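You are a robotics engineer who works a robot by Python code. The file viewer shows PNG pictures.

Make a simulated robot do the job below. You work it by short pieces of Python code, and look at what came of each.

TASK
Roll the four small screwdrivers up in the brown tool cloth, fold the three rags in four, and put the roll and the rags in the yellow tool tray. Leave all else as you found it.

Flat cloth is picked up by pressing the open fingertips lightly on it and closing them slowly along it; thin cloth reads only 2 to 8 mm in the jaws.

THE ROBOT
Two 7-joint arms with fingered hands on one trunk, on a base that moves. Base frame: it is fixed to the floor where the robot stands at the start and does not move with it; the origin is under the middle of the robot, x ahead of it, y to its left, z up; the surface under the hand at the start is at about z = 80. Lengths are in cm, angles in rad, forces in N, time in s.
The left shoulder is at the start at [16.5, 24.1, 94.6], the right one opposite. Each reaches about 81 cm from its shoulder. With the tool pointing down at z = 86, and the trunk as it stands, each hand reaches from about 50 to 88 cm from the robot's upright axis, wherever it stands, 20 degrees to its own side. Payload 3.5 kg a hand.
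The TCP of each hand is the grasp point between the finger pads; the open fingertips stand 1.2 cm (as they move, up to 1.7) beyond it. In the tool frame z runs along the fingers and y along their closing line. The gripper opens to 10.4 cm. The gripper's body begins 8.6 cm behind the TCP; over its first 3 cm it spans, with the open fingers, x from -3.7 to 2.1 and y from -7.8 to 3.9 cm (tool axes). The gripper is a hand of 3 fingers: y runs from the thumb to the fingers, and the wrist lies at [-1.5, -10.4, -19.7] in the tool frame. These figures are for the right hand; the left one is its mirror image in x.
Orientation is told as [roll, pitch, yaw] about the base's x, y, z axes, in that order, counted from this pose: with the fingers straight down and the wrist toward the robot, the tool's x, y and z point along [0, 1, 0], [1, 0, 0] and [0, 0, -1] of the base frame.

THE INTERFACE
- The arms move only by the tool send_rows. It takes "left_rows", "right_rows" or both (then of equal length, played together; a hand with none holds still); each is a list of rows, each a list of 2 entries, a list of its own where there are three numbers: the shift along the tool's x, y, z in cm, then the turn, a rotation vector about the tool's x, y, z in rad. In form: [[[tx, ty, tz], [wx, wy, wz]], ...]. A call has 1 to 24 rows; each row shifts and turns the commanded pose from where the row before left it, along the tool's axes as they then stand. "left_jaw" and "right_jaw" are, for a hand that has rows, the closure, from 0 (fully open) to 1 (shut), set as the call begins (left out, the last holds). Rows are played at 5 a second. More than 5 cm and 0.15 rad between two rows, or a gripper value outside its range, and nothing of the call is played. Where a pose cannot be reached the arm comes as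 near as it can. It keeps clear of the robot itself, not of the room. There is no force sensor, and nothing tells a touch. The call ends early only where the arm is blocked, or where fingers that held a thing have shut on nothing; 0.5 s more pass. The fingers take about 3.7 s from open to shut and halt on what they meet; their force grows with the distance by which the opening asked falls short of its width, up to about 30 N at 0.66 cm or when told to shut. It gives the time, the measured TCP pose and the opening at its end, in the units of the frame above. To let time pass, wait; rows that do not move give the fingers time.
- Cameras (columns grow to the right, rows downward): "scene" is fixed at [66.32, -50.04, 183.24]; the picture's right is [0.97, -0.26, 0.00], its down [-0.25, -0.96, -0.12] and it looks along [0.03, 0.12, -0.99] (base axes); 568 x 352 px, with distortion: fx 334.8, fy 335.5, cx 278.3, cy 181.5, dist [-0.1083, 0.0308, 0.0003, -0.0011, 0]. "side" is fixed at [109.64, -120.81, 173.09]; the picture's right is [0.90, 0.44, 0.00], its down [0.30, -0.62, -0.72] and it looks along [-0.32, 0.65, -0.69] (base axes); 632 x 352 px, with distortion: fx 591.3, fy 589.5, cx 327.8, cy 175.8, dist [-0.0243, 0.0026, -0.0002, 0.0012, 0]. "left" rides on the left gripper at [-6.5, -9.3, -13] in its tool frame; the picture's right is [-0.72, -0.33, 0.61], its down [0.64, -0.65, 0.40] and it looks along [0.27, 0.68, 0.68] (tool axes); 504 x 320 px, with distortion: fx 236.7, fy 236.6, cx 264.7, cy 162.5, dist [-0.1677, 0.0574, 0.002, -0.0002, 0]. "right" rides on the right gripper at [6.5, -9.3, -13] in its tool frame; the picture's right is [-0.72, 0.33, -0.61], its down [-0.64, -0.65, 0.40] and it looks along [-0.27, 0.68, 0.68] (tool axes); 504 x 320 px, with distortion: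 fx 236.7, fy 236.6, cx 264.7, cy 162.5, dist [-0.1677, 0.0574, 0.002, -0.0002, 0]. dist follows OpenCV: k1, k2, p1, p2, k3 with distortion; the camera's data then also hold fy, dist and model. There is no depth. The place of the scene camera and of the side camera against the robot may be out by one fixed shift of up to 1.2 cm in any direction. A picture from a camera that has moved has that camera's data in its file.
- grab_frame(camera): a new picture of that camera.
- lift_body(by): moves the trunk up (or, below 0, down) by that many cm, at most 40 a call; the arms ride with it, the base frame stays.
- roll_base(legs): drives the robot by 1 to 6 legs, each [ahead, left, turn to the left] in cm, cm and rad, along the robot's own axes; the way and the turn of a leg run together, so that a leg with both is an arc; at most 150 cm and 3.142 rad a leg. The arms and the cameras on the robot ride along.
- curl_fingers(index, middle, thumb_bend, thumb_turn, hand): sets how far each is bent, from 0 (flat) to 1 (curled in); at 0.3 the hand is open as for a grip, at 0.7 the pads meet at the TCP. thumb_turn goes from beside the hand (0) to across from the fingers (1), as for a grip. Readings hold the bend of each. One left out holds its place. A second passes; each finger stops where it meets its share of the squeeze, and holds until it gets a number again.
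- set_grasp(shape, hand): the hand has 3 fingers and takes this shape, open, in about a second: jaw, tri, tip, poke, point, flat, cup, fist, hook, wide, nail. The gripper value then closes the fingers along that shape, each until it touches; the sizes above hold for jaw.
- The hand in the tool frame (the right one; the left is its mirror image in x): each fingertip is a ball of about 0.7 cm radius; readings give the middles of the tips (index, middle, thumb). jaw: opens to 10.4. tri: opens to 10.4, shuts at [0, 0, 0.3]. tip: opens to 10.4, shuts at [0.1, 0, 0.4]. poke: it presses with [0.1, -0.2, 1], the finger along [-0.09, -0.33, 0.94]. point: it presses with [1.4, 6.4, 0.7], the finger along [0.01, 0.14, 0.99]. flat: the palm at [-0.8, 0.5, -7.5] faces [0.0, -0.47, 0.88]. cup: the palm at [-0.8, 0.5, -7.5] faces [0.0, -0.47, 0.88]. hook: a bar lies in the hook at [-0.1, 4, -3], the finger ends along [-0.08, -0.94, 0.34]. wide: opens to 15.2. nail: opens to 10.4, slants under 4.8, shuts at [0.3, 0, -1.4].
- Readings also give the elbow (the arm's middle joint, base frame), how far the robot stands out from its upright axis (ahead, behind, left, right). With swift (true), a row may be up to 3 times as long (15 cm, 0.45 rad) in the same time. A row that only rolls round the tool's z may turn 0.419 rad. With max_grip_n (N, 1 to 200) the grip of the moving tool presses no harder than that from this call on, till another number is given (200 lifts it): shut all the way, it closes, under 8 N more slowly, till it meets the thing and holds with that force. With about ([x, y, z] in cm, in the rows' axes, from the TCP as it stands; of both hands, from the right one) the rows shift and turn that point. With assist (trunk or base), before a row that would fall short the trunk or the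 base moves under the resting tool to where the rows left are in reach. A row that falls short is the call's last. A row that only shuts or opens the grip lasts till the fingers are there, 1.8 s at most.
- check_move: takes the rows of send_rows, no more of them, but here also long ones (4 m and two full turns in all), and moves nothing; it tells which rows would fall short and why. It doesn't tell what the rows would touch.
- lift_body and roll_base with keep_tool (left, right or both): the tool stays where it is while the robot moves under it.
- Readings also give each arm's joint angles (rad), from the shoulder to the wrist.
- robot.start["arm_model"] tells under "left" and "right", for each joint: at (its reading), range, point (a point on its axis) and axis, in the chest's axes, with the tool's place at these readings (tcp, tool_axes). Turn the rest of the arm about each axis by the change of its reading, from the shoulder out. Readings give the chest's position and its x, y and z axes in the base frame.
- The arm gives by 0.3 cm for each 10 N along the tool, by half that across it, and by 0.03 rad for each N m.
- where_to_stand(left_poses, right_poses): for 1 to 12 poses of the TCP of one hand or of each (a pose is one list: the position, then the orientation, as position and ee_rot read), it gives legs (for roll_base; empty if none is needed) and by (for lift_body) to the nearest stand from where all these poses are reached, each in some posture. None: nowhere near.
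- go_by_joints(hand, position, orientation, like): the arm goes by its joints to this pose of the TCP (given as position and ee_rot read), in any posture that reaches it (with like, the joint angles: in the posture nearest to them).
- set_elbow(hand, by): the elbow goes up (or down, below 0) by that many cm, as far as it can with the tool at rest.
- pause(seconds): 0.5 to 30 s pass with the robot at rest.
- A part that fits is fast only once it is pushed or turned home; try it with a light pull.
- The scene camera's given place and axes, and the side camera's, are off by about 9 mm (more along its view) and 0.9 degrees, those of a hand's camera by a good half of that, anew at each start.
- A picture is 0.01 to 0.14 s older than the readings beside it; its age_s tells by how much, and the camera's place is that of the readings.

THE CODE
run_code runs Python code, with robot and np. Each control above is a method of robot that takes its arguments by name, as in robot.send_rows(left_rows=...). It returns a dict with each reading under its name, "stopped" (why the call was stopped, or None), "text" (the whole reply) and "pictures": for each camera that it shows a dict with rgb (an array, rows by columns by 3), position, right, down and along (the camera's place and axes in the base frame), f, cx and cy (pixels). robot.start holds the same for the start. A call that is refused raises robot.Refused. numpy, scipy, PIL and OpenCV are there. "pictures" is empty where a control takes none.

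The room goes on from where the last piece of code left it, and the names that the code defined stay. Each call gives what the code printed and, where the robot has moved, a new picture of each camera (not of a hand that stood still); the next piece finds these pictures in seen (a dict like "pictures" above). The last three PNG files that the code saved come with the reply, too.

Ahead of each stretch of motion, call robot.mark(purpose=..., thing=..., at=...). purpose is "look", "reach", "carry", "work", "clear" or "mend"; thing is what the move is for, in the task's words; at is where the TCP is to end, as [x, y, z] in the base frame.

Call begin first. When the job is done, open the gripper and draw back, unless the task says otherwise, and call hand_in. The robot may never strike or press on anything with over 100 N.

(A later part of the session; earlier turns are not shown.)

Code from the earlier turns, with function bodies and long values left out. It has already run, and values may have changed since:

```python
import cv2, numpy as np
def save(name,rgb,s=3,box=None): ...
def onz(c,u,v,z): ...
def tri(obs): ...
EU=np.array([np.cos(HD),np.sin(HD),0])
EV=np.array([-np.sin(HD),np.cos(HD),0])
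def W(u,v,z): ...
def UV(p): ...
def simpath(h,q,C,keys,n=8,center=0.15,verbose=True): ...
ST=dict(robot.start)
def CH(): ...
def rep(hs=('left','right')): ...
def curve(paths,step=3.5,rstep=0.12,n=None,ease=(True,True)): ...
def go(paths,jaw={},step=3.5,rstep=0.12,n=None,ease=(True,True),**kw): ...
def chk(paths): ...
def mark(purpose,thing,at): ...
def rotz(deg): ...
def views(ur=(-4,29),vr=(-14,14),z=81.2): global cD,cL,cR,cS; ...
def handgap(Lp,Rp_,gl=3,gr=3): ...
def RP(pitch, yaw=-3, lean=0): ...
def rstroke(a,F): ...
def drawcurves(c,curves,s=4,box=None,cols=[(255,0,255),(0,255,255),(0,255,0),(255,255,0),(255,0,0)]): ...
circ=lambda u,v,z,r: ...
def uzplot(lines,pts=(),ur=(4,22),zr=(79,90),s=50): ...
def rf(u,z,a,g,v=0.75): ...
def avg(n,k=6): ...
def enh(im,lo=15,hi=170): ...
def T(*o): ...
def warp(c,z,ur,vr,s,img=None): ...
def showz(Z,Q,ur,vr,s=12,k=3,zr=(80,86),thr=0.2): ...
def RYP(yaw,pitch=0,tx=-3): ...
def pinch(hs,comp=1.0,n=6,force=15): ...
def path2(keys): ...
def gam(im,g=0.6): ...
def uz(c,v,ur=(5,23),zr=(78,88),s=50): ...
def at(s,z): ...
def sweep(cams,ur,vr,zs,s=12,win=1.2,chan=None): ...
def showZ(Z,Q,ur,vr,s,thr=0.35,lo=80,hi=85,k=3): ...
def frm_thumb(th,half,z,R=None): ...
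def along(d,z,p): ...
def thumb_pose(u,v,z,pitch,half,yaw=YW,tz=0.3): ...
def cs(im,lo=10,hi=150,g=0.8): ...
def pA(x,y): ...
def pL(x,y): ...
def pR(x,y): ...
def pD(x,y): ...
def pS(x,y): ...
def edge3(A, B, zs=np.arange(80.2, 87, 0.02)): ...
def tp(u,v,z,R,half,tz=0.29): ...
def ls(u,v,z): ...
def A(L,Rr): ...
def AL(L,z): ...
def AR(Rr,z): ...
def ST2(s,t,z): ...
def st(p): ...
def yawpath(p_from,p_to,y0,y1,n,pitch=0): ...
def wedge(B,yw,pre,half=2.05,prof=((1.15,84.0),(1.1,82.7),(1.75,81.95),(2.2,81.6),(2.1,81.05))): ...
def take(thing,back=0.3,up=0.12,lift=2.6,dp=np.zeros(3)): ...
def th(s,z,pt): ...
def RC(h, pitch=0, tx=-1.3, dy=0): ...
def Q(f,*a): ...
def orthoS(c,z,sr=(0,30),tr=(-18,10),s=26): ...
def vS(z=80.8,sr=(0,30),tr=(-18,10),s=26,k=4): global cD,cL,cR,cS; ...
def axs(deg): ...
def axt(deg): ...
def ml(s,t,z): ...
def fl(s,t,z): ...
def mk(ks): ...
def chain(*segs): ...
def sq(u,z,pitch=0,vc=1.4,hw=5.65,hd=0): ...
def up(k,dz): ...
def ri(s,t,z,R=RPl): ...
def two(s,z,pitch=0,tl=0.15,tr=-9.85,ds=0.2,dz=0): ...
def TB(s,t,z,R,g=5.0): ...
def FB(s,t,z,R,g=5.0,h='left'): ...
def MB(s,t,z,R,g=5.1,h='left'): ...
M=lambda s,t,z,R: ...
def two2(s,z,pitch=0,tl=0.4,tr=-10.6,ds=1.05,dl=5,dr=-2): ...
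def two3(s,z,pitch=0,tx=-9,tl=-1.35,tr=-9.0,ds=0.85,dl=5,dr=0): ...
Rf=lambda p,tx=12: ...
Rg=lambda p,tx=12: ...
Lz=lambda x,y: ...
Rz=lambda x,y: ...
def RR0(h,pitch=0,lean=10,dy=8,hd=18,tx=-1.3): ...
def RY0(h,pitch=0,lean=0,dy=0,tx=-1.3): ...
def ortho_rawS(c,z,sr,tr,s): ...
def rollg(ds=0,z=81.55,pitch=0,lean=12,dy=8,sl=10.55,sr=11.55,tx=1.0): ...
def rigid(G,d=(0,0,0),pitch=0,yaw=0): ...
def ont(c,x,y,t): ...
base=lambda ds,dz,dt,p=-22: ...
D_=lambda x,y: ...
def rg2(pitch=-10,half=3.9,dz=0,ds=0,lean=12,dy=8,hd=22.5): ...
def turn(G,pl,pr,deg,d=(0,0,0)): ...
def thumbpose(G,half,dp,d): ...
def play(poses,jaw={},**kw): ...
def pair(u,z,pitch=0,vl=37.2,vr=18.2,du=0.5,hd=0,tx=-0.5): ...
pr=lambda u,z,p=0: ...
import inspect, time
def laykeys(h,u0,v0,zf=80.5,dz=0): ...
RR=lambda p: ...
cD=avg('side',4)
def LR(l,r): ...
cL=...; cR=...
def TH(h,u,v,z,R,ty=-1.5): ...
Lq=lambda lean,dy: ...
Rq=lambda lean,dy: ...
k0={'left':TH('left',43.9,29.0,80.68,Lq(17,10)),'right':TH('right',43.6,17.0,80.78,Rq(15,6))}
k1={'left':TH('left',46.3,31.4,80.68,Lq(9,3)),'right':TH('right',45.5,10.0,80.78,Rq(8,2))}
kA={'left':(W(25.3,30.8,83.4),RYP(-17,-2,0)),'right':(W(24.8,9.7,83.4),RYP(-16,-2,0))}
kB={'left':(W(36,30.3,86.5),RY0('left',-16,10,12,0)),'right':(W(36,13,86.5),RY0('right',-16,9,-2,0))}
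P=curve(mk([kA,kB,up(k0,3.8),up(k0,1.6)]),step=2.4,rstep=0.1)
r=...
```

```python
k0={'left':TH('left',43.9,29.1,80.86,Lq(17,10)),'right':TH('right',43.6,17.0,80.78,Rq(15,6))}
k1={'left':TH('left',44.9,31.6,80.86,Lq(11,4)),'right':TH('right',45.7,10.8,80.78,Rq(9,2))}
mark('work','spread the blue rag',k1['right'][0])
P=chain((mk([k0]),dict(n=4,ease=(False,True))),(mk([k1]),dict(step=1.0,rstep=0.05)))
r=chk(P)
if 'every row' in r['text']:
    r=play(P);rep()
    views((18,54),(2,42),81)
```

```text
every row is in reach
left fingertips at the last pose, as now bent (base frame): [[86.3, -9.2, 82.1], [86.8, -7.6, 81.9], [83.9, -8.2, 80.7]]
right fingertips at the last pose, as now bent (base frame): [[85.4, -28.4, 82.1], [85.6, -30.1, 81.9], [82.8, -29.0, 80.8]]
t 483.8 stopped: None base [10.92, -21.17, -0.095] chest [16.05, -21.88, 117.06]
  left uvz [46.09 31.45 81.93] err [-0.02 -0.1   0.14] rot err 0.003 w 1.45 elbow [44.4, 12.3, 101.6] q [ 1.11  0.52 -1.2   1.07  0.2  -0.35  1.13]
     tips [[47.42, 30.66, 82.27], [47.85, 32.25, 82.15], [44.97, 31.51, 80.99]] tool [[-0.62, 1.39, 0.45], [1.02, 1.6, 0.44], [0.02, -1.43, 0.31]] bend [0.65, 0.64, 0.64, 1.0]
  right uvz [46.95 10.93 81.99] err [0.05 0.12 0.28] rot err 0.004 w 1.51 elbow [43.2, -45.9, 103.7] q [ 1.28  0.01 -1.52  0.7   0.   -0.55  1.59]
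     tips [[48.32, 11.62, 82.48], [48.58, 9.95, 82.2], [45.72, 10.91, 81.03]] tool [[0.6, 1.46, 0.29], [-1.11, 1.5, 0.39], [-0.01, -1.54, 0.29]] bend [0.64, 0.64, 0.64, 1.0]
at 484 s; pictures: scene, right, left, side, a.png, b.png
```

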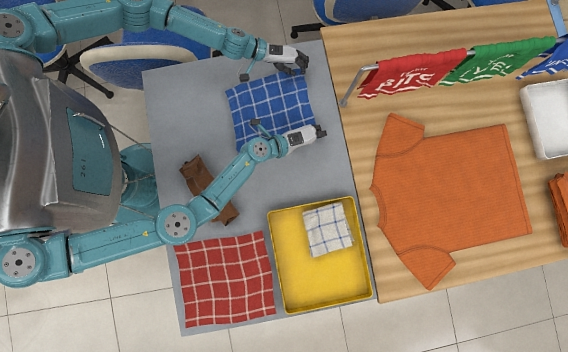

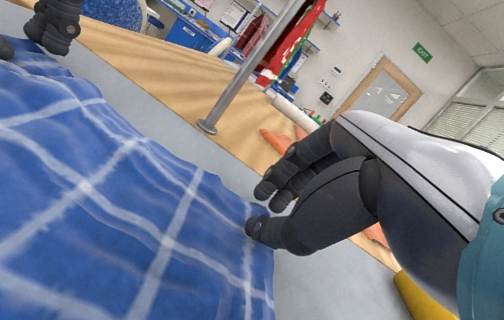

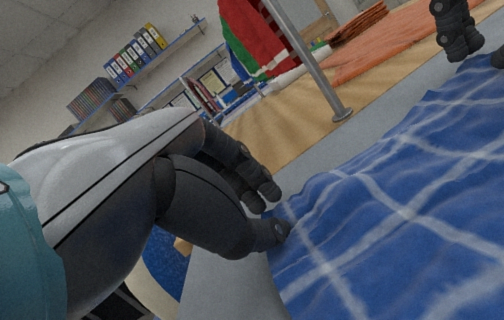

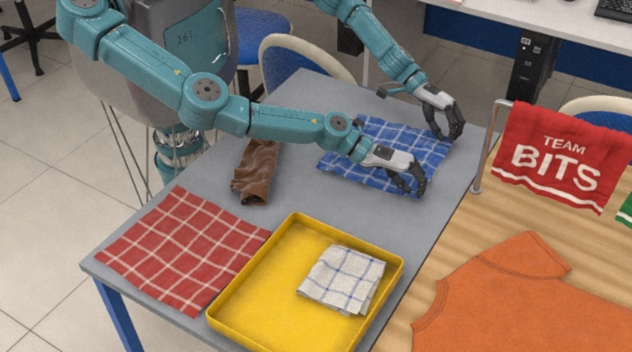

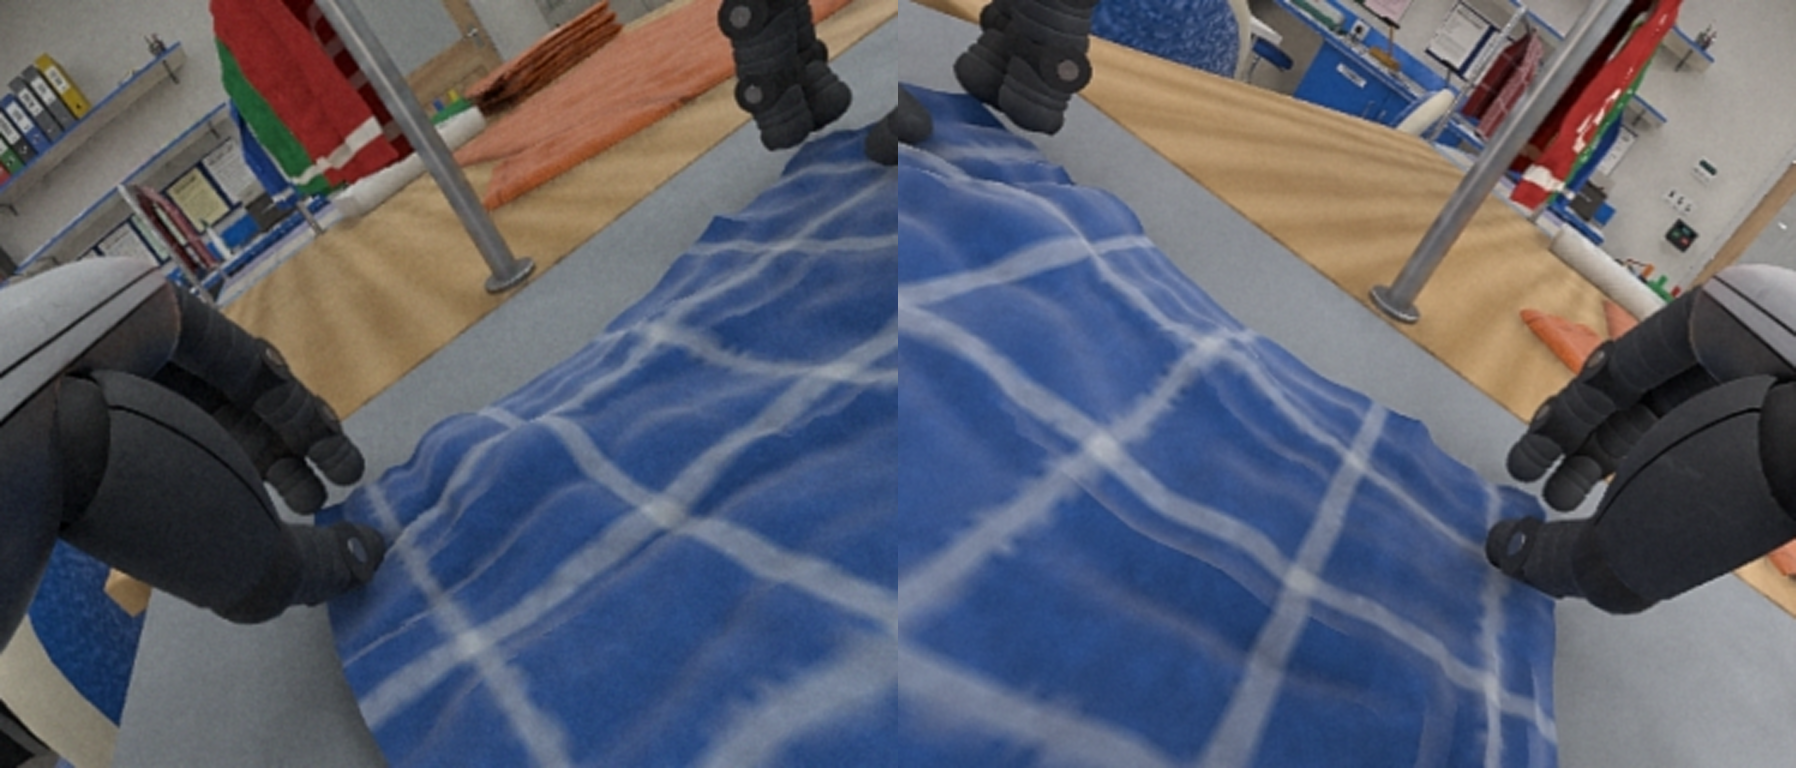

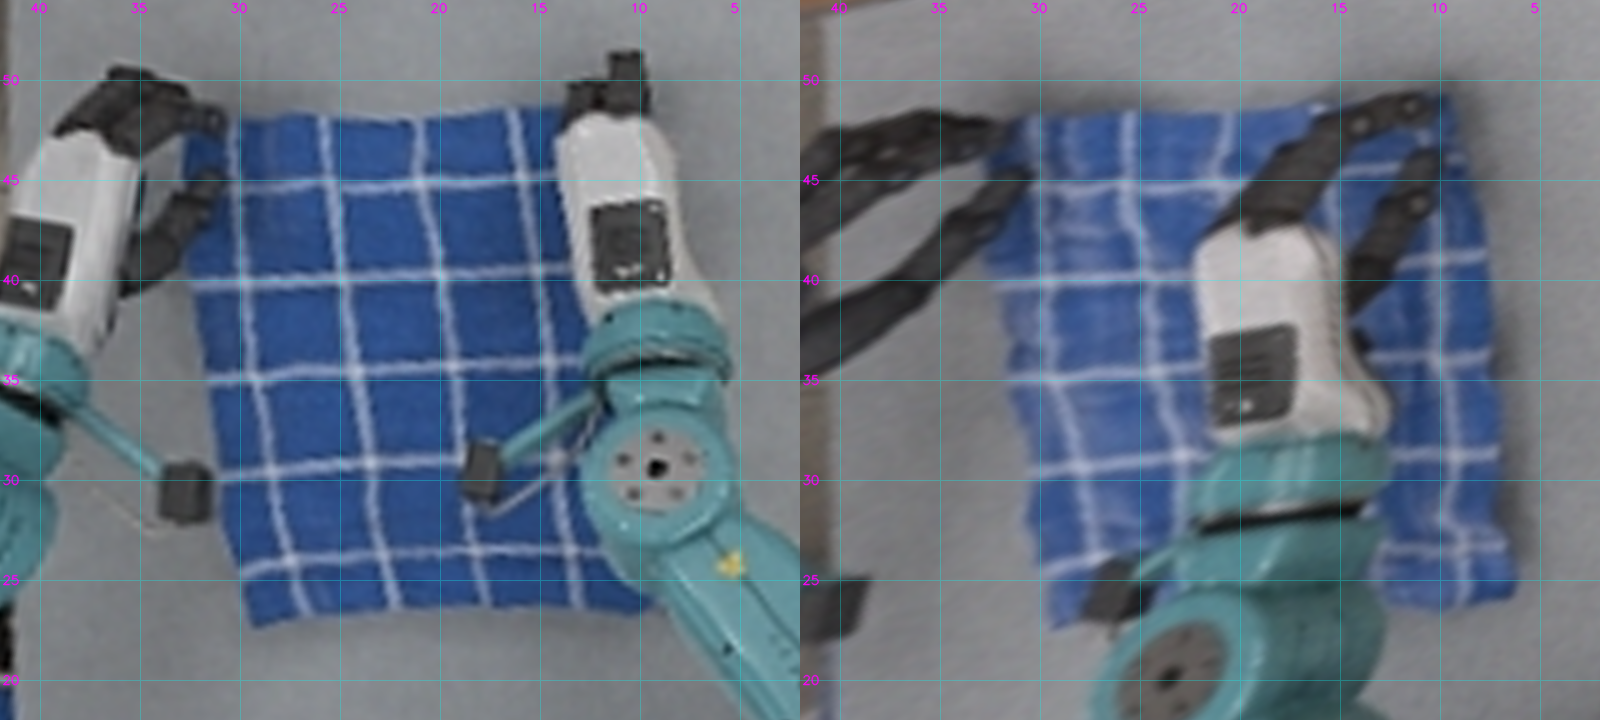

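```python
def pair2(c,half,z,pitch=0,hd=0,dy=3,tx=-0.5):
    Rz_=rotz(hd);c0=W(c[0],c[1],z)
    return {'left':(c0+Rz_@(EV*half),Rz_@RY0('left',pitch,0,dy,tx)),'right':(c0-Rz_@(EV*half),Rz_@RY0('right',pitch,0,dy,tx))}
cb=(36.1,19.3)
kp=pair2(cb,9.4,83.4,0,4)
print(handgap(kp['left'],kp['right'],3.4,3.4))
mark('reach','blue rag',kp['right'][0])
k1u=up(k1,2.6)
kmid=pair2((41,20.2),10,85.6,-12,4)
P=curve(mk([k1u,kmid,kp]),step=2.0,rstep=0.09)
print([handgap(a,b,3,3)[0] for a,b in zip(P['left'],P['right'])])
r=chk(P)
if 'every row' in r['text']:
    P1={h:P[h][:2] for h in P};P2={h:P[h][2:] for h in P}
    r=play(P,{'left':0.5,'right':0.5}) if False else None
print([UV(p[0]).round(1).tolist() for p in P['left']])
```

```text
(1.6, 13, 13)
[8.3, 8.3, 7.5, 5.7, 3.8, 2.7, 2.3, 1.9, 1.7, 1.6]
every row is in reach
left fingertips at the last pose, as now bent (base frame): [[75.6, -10.9, 83.0], [75.8, -9.2, 83.0], [72.7, -10.1, 83.0]]
right fingertips at the last pose, as now bent (base frame): [[75.2, -28.3, 83.1], [75.4, -30.0, 83.1], [72.3, -29.0, 83.1]]
[[46.1, 31.5, 82.9], [46.1, 31.5, 84.4], [45.5, 31.4, 84.9], [43.9, 31.1, 85.3], [41.9, 30.6, 85.5], [40.1, 30.1, 85.6], [38.4, 29.6, 85.1], [36.9, 29.2, 84.4], [35.9, 28.8, 83.7], [35.4, 28.7, 83.4]]
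at 484 s; pictures: scene, side
```

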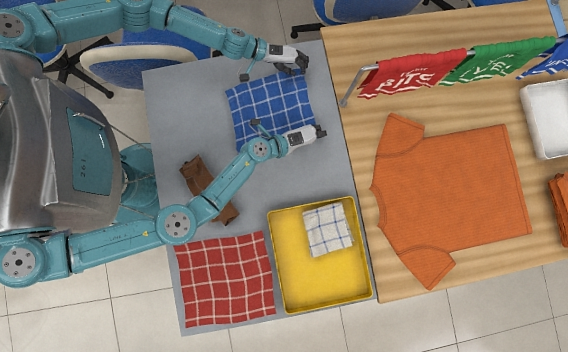

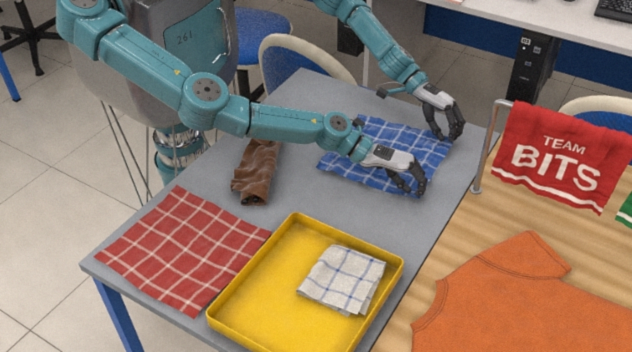

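```python
kp=pair2(cb,9.4,83.4,0,4,5)
print(handgap(kp['left'],kp['right'],3.4,3.4))
P=curve(mk([k1u,kmid,kp]),step=2.0,rstep=0.09)
r=play({h:P[h][:2] for h in P});r=play({h:P[h][2:] for h in P},{'left':0.5,'right':0.5});rep()
views((18,54),(2,42),80.7)
```

```text
(2.3, 13, 13)
t 486.7 stopped: None base [10.92, -21.17, -0.095] chest [16.12, -21.89, 117.09]
  left uvz [35.5  28.62 83.39] err [ 0.05 -0.07 -0.01] rot err 0.004 w 4.93 elbow [45.7, 13.6, 105.1] q [ 1.25  0.57 -1.3   1.49  0.64 -1.13  0.98]
     tips [[38.85, 27.99, 83.03], [38.81, 29.69, 83.01], [32.3, 28.73, 83.04]] tool [[-0.58, 3.35, 0.39], [1.12, 3.29, 0.41], [0.07, -3.21, 0.32]] bend [0.5, 0.5, 0.52, 1.0]
  right uvz [36.87  9.93 83.42] err [ 0.12 -0.    0.02] rot err 0.004 w 5.05 elbow [44.3, -51.1, 107.9] q [ 1.43  0.17 -1.55  1.16  0.75 -1.02  1.04]
     tips [[40.04, 11.02, 83.12], [40.3, 9.42, 82.95], [33.48, 9.36, 82.96]] tool [[0.58, 3.3, 0.33], [-1.04, 3.3, 0.49], [-0.04, -3.44, 0.44]] bend [0.5, 0.5, 0.53, 1.0]
at 487 s; pictures: scene, right, left, side, a.png, b.png
```

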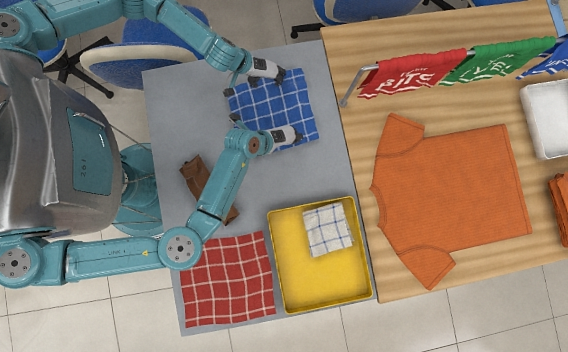

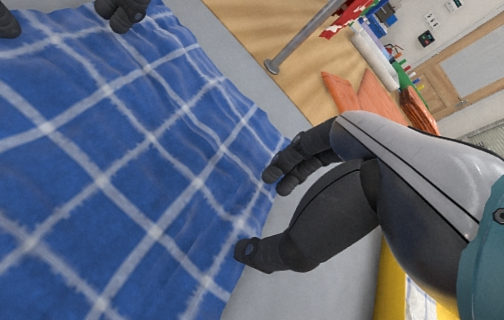

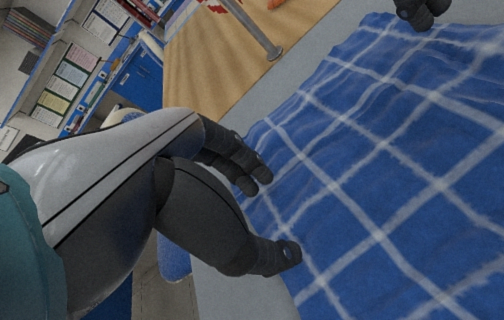

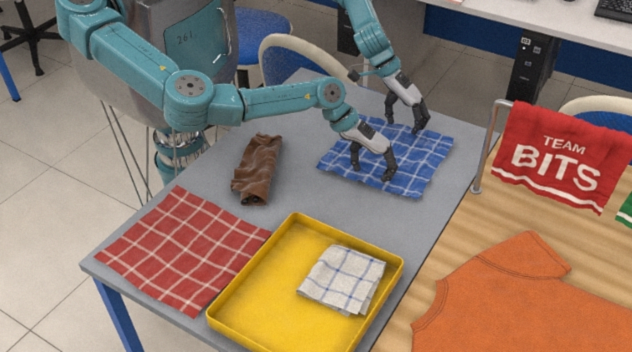

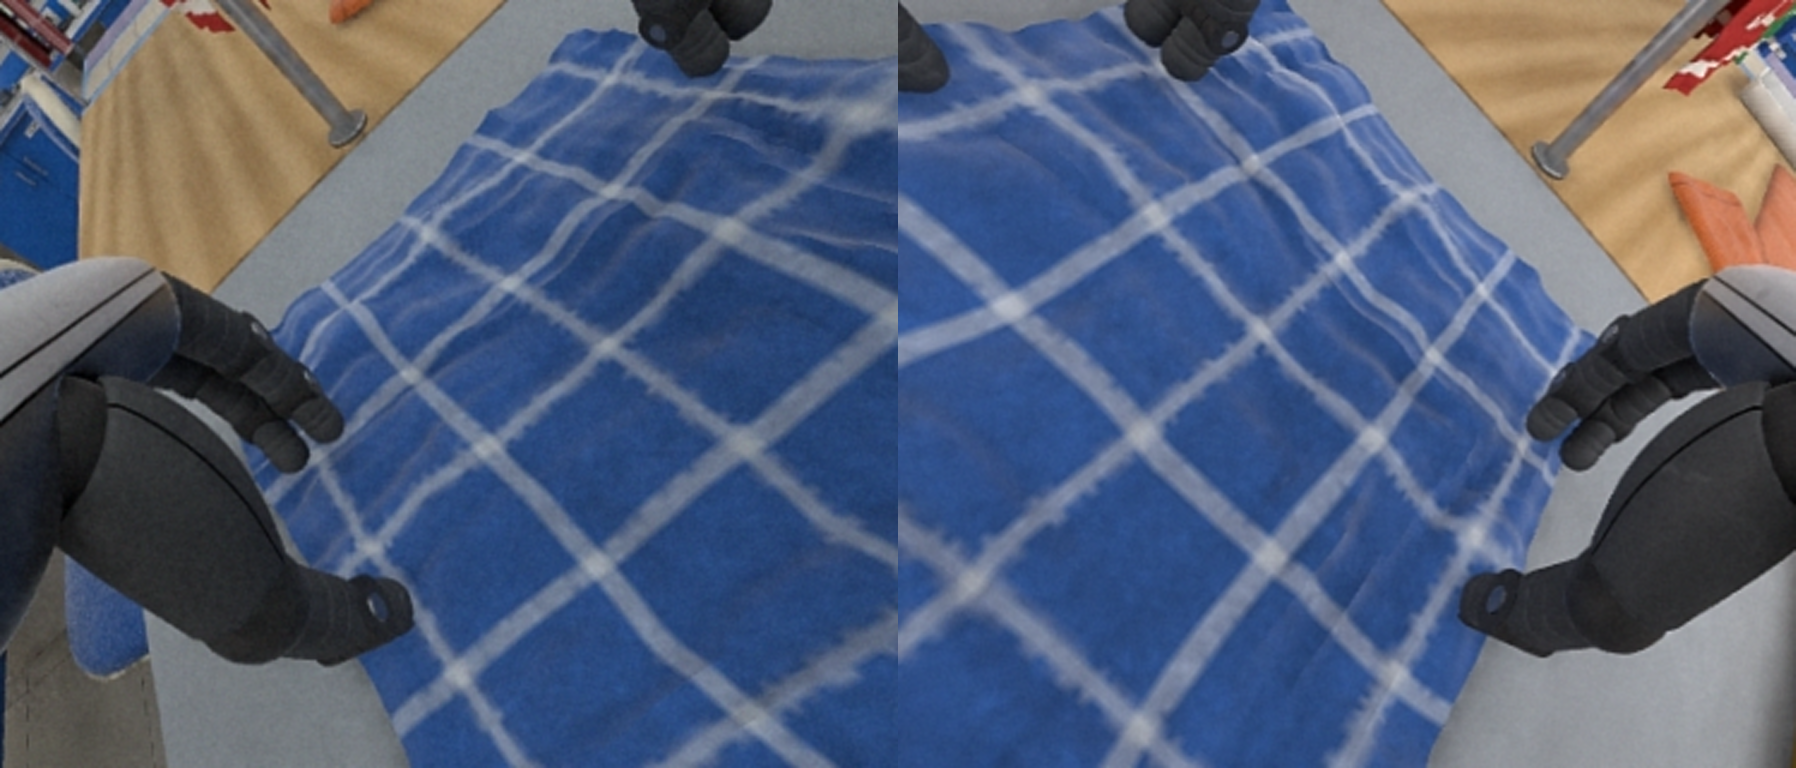

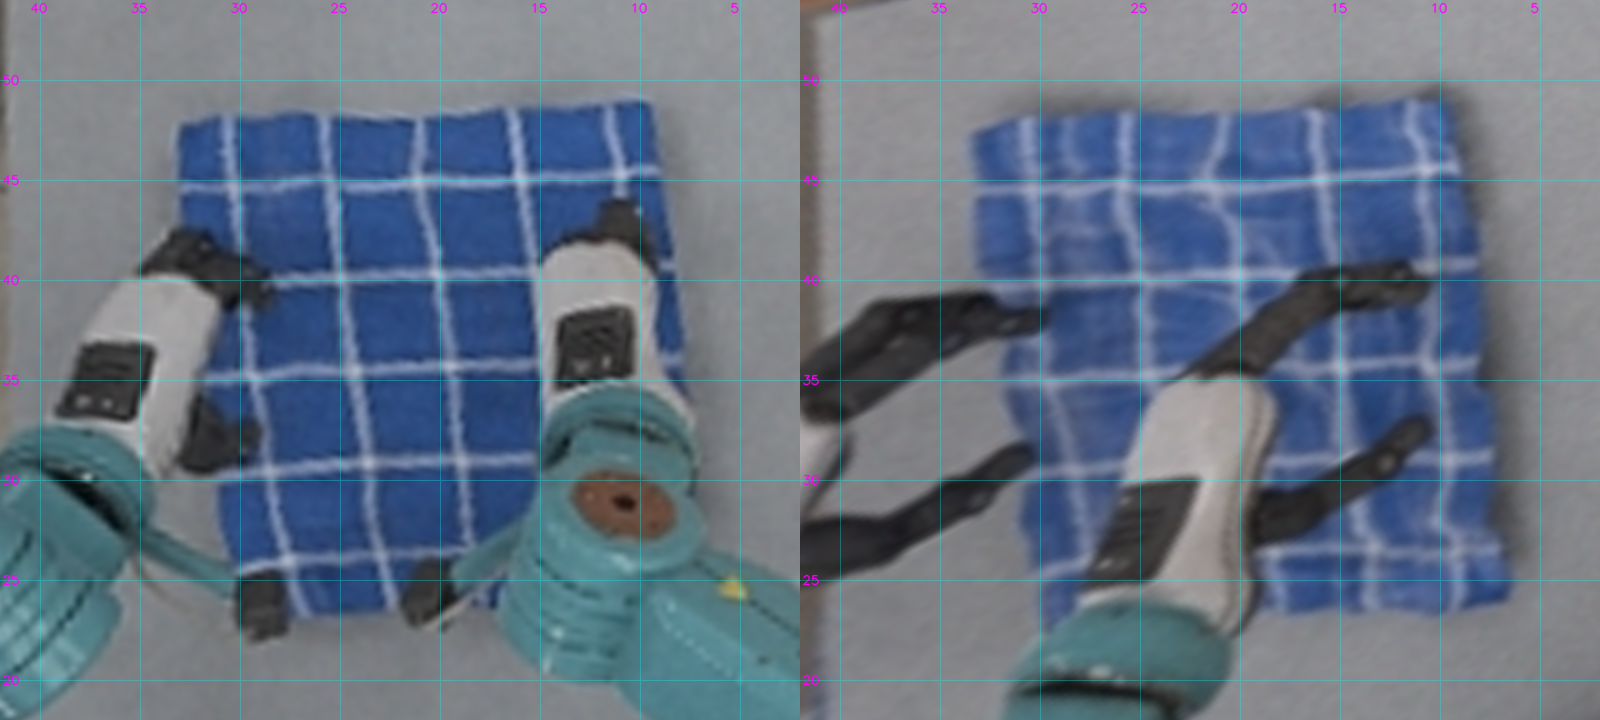

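```python
fl=lambda x,y,z=80.7:UV(onz(cL,130+(x-0.7)/2.4,(y-0.7)/2.4,z)).round(2)
fr=lambda x,y,z=80.7:UV(onz(cR,(x-898-0.7)/2.4,(y-0.7)/2.4,z)).round(2)
print('L 31',fl(372,548),'21',fl(458,678),'20',fl(397,728),'41',fl(315,458),'32',fl(486,446),'33',fl(607,347))
print('R 35',fr(1475,538),'36',fr(1522,562),'25',fr(1396,675),'26',fr(1447,717),'45',fr(1527,440),'34',fr(1372,438),'33',fr(1262,332))
for l,r_ in (((607,347),(1262,332)),((486,446),(1157,213)),((728,232),(1372,438))):
    X,e=tri([(cL,130+(l[0]-.7)/2.4,(l[1]-.7)/2.4),(cR,(r_[0]-898.7)/2.4,(r_[1]-.7)/2.4)]);print(UV(X),e)
```

```text
L 31 [35.32 29.27 80.7 ] 21 [30.33 28.55 80.7 ] 20 [30.03 30.94 80.7 ] 41 [39.99 29.88 80.7 ] 32 [35.7  24.22 80.7 ] 33 [35.71 19.46 80.7 ]
R 35 [36.35  9.93 80.7 ] 36 [37.02  7.99 80.7 ] 25 [31.25  9.48 80.7 ] 26 [31.31  7.44 80.7 ] 45 [41.17 10.5  80.7 ] 34 [36.19 14.73 80.7 ] 33 [35.88 19.54 80.7 ]
[35.7  19.48 80.87] [0.08, 0.08]
[35.33 24.12 81.51] [0.1, 0.1]
[35.78 14.74 81.23] [0.07, 0.07]
at 487 s; pictures: none, as the robot has not moved
```

```python
kq=pair2((36.03,19.6),9.22,81.03,0,3,5);kq['left']=(kq['left'][0]-np.array([0,0,0.05]),kq['left'][1])
print(handgap(kq['left'],kq['right'],3.4,3.4))
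mark('reach','blue rag',kq['right'][0])
r=go(mk([up(kq,1.0),kq]),n=5,ease=(False,True));rep()
mark('work','fold the blue rag in half',kq['right'][0]+2.6*EU)
pinch(('left','right'),2.6,12,12);rep()
views((18,54),(2,42),80.7)
```

```text
(1.9, 13, 13)
t 488.2 stopped: None base [10.92, -21.17, -0.095] chest [16.04, -21.87, 117.09]
  left uvz [35.6  28.71 81.23] err [ 0.05 -0.11  0.25] rot err 0.003 w 5.13 elbow [45.4, 13.2, 104.2] q [ 1.22  0.56 -1.31  1.44  0.62 -1.07  0.96]
     tips [[38.94, 28.01, 80.87], [38.93, 29.72, 80.85], [32.17, 28.93, 80.83]] tool [[-0.58, 3.35, 0.39], [1.12, 3.29, 0.41], [0.11, -3.44, 0.37]] bend [0.5, 0.5, 0.5, 1.0]
  right uvz [36.58 10.42 81.32] err [0.07 0.02 0.29] rot err 0.006 w 5.08 elbow [44.3, -50.2, 107.1] q [ 1.41  0.14 -1.59  1.11  0.73 -0.99  1.08]
     tips [[39.76, 11.46, 81.02], [39.99, 9.86, 80.85], [33.18, 9.89, 80.86]] tool [[0.58, 3.3, 0.33], [-1.04, 3.3, 0.49], [-0.04, -3.44, 0.44]] bend [0.5, 0.5, 0.53, 1.0]
t 491.1 stopped: None base [10.92, -21.17, -0.095] chest [16.01, -21.89, 117.08]
  left uvz [38.2  28.51 81.29] err [ 0.04 -0.21  0.31] rot err 0.003 w 0.0 elbow [46.4, 11.2, 104.4] q [ 1.24  0.49 -1.3   1.28  0.66 -1.02  0.89]
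     tips [[38.31, 27.98, 80.86], [38.24, 29.56, 80.94], [36.85, 28.62, 80.96]] tool [[-0.53, 0.12, 0.43], [1.05, 0.0, 0.35], [0.07, -1.36, 0.32]] bend [0.71, 0.71, 0.68, 1.0]
  right uvz [39.13 10.76 81.4 ] err [0.04 0.   0.37] rot err 0.006 w 0.0 elbow [44.6, -47.5, 107.3] q [ 1.41  0.06 -1.56  0.9   0.8  -0.92  0.96]
     tips [[39.13, 11.47, 81.02], [39.42, 9.69, 81.15], [38.14, 10.63, 80.97]] tool [[0.7, 0.1, 0.38], [-1.1, 0.14, 0.25], [0.01, -1.0, 0.42]] bend [0.71, 0.72, 0.7, 1.0]
at 491 s; pictures: scene, right, left, side, a.png, b.png
```

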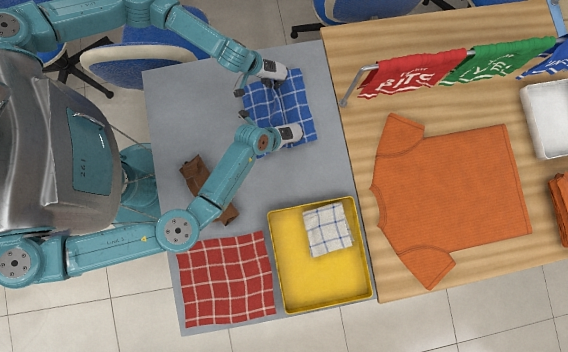

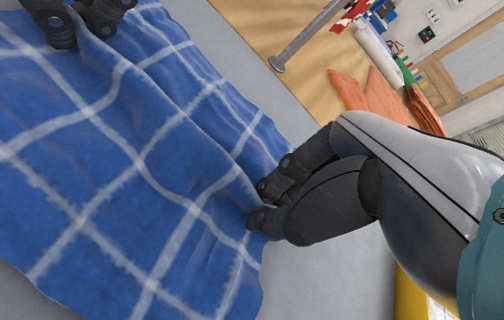

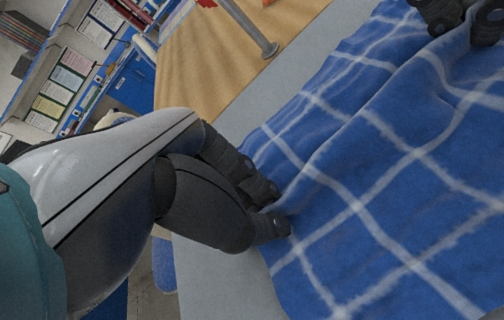

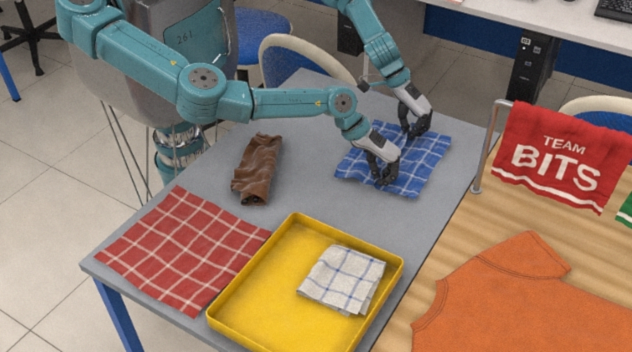

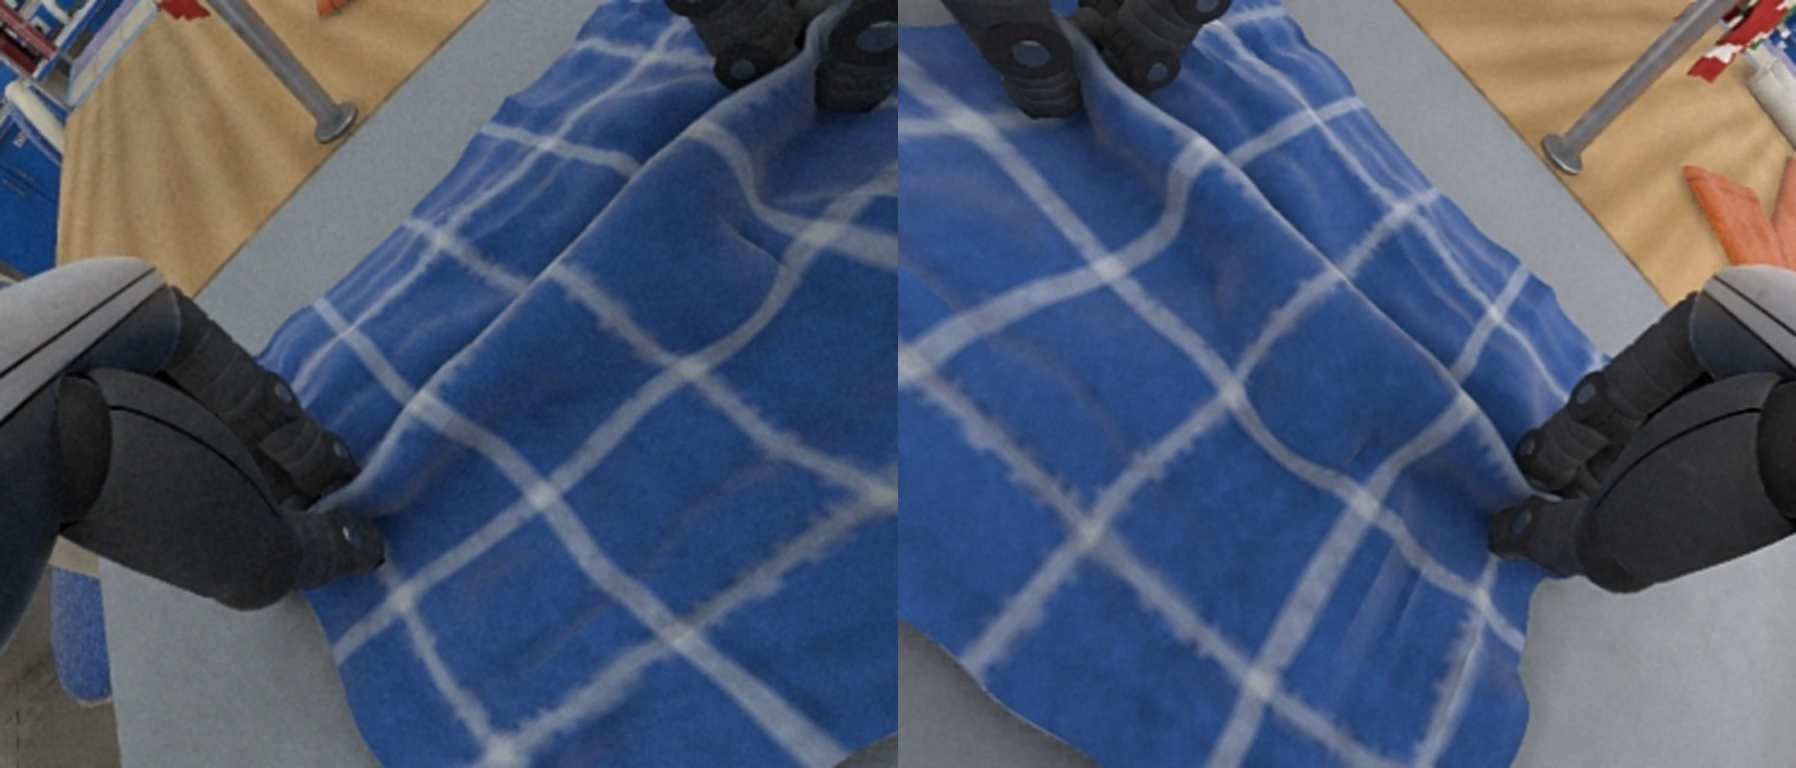

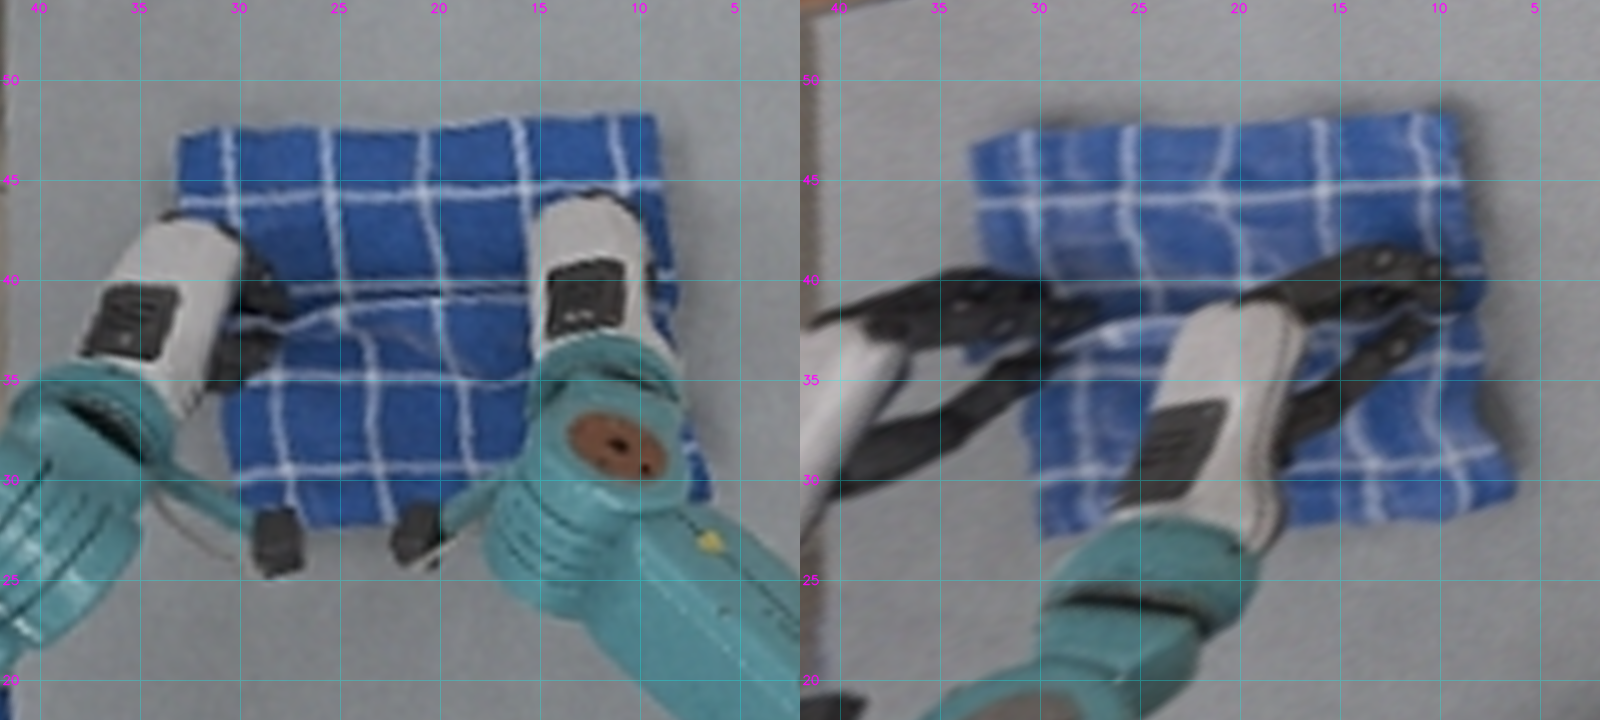

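```python
seqL=[(-1.3,91.6,-2),(-4,89.6,-9),(-7,87.2,-18),(-9.7,84.5,-28),(-11.5,82.25,-35)]
u0=35.0;vc=19.6;hf=9.25
ks=[pair2((u0,vc),hf,93.3,0,0,5)]+[pair2((u0+a,vc),hf,z,p,0,5) for a,z,p in seqL]
for h in ('left','right'):
    q,res=simpath(h,np.array(ST[h+'_joint angles']),CH(),[(str(i),)+k[h] for i,k in enumerate(ks)],verbose=True)
simpath('right',q,CH(),[('x',W(23,10,90),RYP(30,-5,-.5)),('y',W(27.5,19,86),RYP(90,0,-.5)),('z',W(27.5,22,81.2),RYP(90,0,-.5))])
mark('work','fold the blue rag in half',ks[0]['right'][0])
P=curve(mk([pair2((38.3,19.65),9.1,85,0,3,5),pair2((36.8,19.6),9.2,90,0,1.5,5),ks[0]]),step=1.6)
r=chk(P)
if 'every row' in r['text']:
    r=play(P);rep()
    time.sleep(1)
    views((18,54),(2,42),80.7);save('c.png',cD['rgb'],6,(300,80,480,220))
```

```text
left 0 err 0.00 mg 0.75 [ 1.43  0.64 -1.27  1.61  0.85 -1.26  0.88] elbow [  5.54  51.61 110.07]
   left 1 err 0.00 mg 0.76 [ 1.43  0.69 -1.35  1.7   0.79 -1.21  0.98] elbow [  4.7   52.8  109.94]
   left 2 err 0.00 mg 0.61 [ 1.29  0.77 -1.34  1.9   0.53 -1.2   1.13] elbow [  2.32  54.72 107.46]
   left 3 err 0.00 mg 0.45 [ 1.05  0.82 -1.26  2.07  0.17 -1.21  1.24] elbow [ -1.23  55.93 103.32]
   left 4 err 0.00 mg 0.38 [ 0.71  0.81 -1.13  2.13 -0.25 -1.15  1.29] elbow [-6.47 55.85 98.14]
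   left 5 err 0.00 mg 0.39 [ 0.41  0.75 -0.96  2.1  -0.58 -1.02  1.3 ] elbow [-11.82  54.5   94.21]
   right 0 err 0.00 mg 0.49 [ 1.55  0.21 -1.43  1.36  0.8  -1.31  1.1 ] elbow [ 10.12 -16.03 111.75]
   right 1 err 0.00 mg 0.62 [ 1.54  0.25 -1.5   1.46  0.75 -1.29  1.21] elbow [  9.91 -17.03 111.33]
   right 2 err 0.00 mg 0.66 [ 1.44  0.3  -1.52  1.66  0.5  -1.35  1.36] elbow [  8.93 -18.66 108.52]
   right 3 err 0.00 mg 0.56 [ 1.23  0.33 -1.49  1.83  0.14 -1.45  1.41] elbow [  6.46 -19.51 102.94]
   right 4 err 0.00 mg 0.54 [ 0.81  0.3  -1.28  1.89 -0.37 -1.41  1.24] elbow [ -0.82 -18.82  93.83]
   right 5 err 0.00 mg 0.62 [ 0.48  0.24 -1.09  1.86 -0.73 -1.2   1.14] elbow [ -8.71 -16.93  88.83]
   right x err 0.00 mg 0.48 [ 1.    0.36 -1.01  1.97  0.48 -1.47  0.65] elbow [  3.14 -20.74  98.49]
   right y err 0.00 mg 0.45 [ 1.34  0.04 -1.24  0.98  1.54 -1.12 -0.82] elbow [  8.86 -11.03 106.25]
   right z err 0.00 mg 0.29 [ 1.3  -0.11 -1.28  0.72  1.57 -1.03 -0.96] elbow [  7.88  -6.43 105.29]
every row is in reach
left fingertips at the last pose, as now bent (base frame): [[73.8, -10.7, 92.9], [74.0, -8.9, 92.9], [72.5, -9.8, 92.9]]
right fingertips at the last pose, as now bent (base frame): [[72.3, -27.5, 93.1], [72.2, -29.5, 93.0], [71.2, -28.3, 93.0]]
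t 494.1 stopped: None base [10.92, -21.17, -0.095] chest [16.11, -21.88, 117.09]
  left uvz [35.1  28.81 93.27] err [ 0.1  -0.05 -0.03] rot err 0.006 w 0.0 elbow [46.6, 15.1, 109.4] q [ 1.4   0.63 -1.23  1.61  0.82 -1.28  0.87]
     tips [[35.17, 28.11, 92.83], [35.19, 29.86, 92.92], [33.89, 28.84, 92.91]] tool [[-0.69, 0.12, 0.44], [1.05, 0.0, 0.35], [-0.07, -1.22, 0.35]] bend [0.71, 0.71, 0.68, 1.0]
  right uvz [35.12 10.34 93.36] err [ 0.12 -0.03  0.06] rot err 0.006 w 0.0 elbow [45.1, -52.6, 112.8] q [ 1.59  0.22 -1.49  1.36  0.85 -1.28  1.12]
     tips [[35.19, 11.19, 92.95], [35.37, 9.23, 92.9], [34.12, 10.32, 93.01]] tool [[0.84, 0.15, 0.41], [-1.13, 0.15, 0.46], [0.08, -1.0, 0.34]] bend [0.71, 0.72, 0.7, 1.0]
at 495 s; pictures: scene, right, left, side, a.png, b.png, c.png
```

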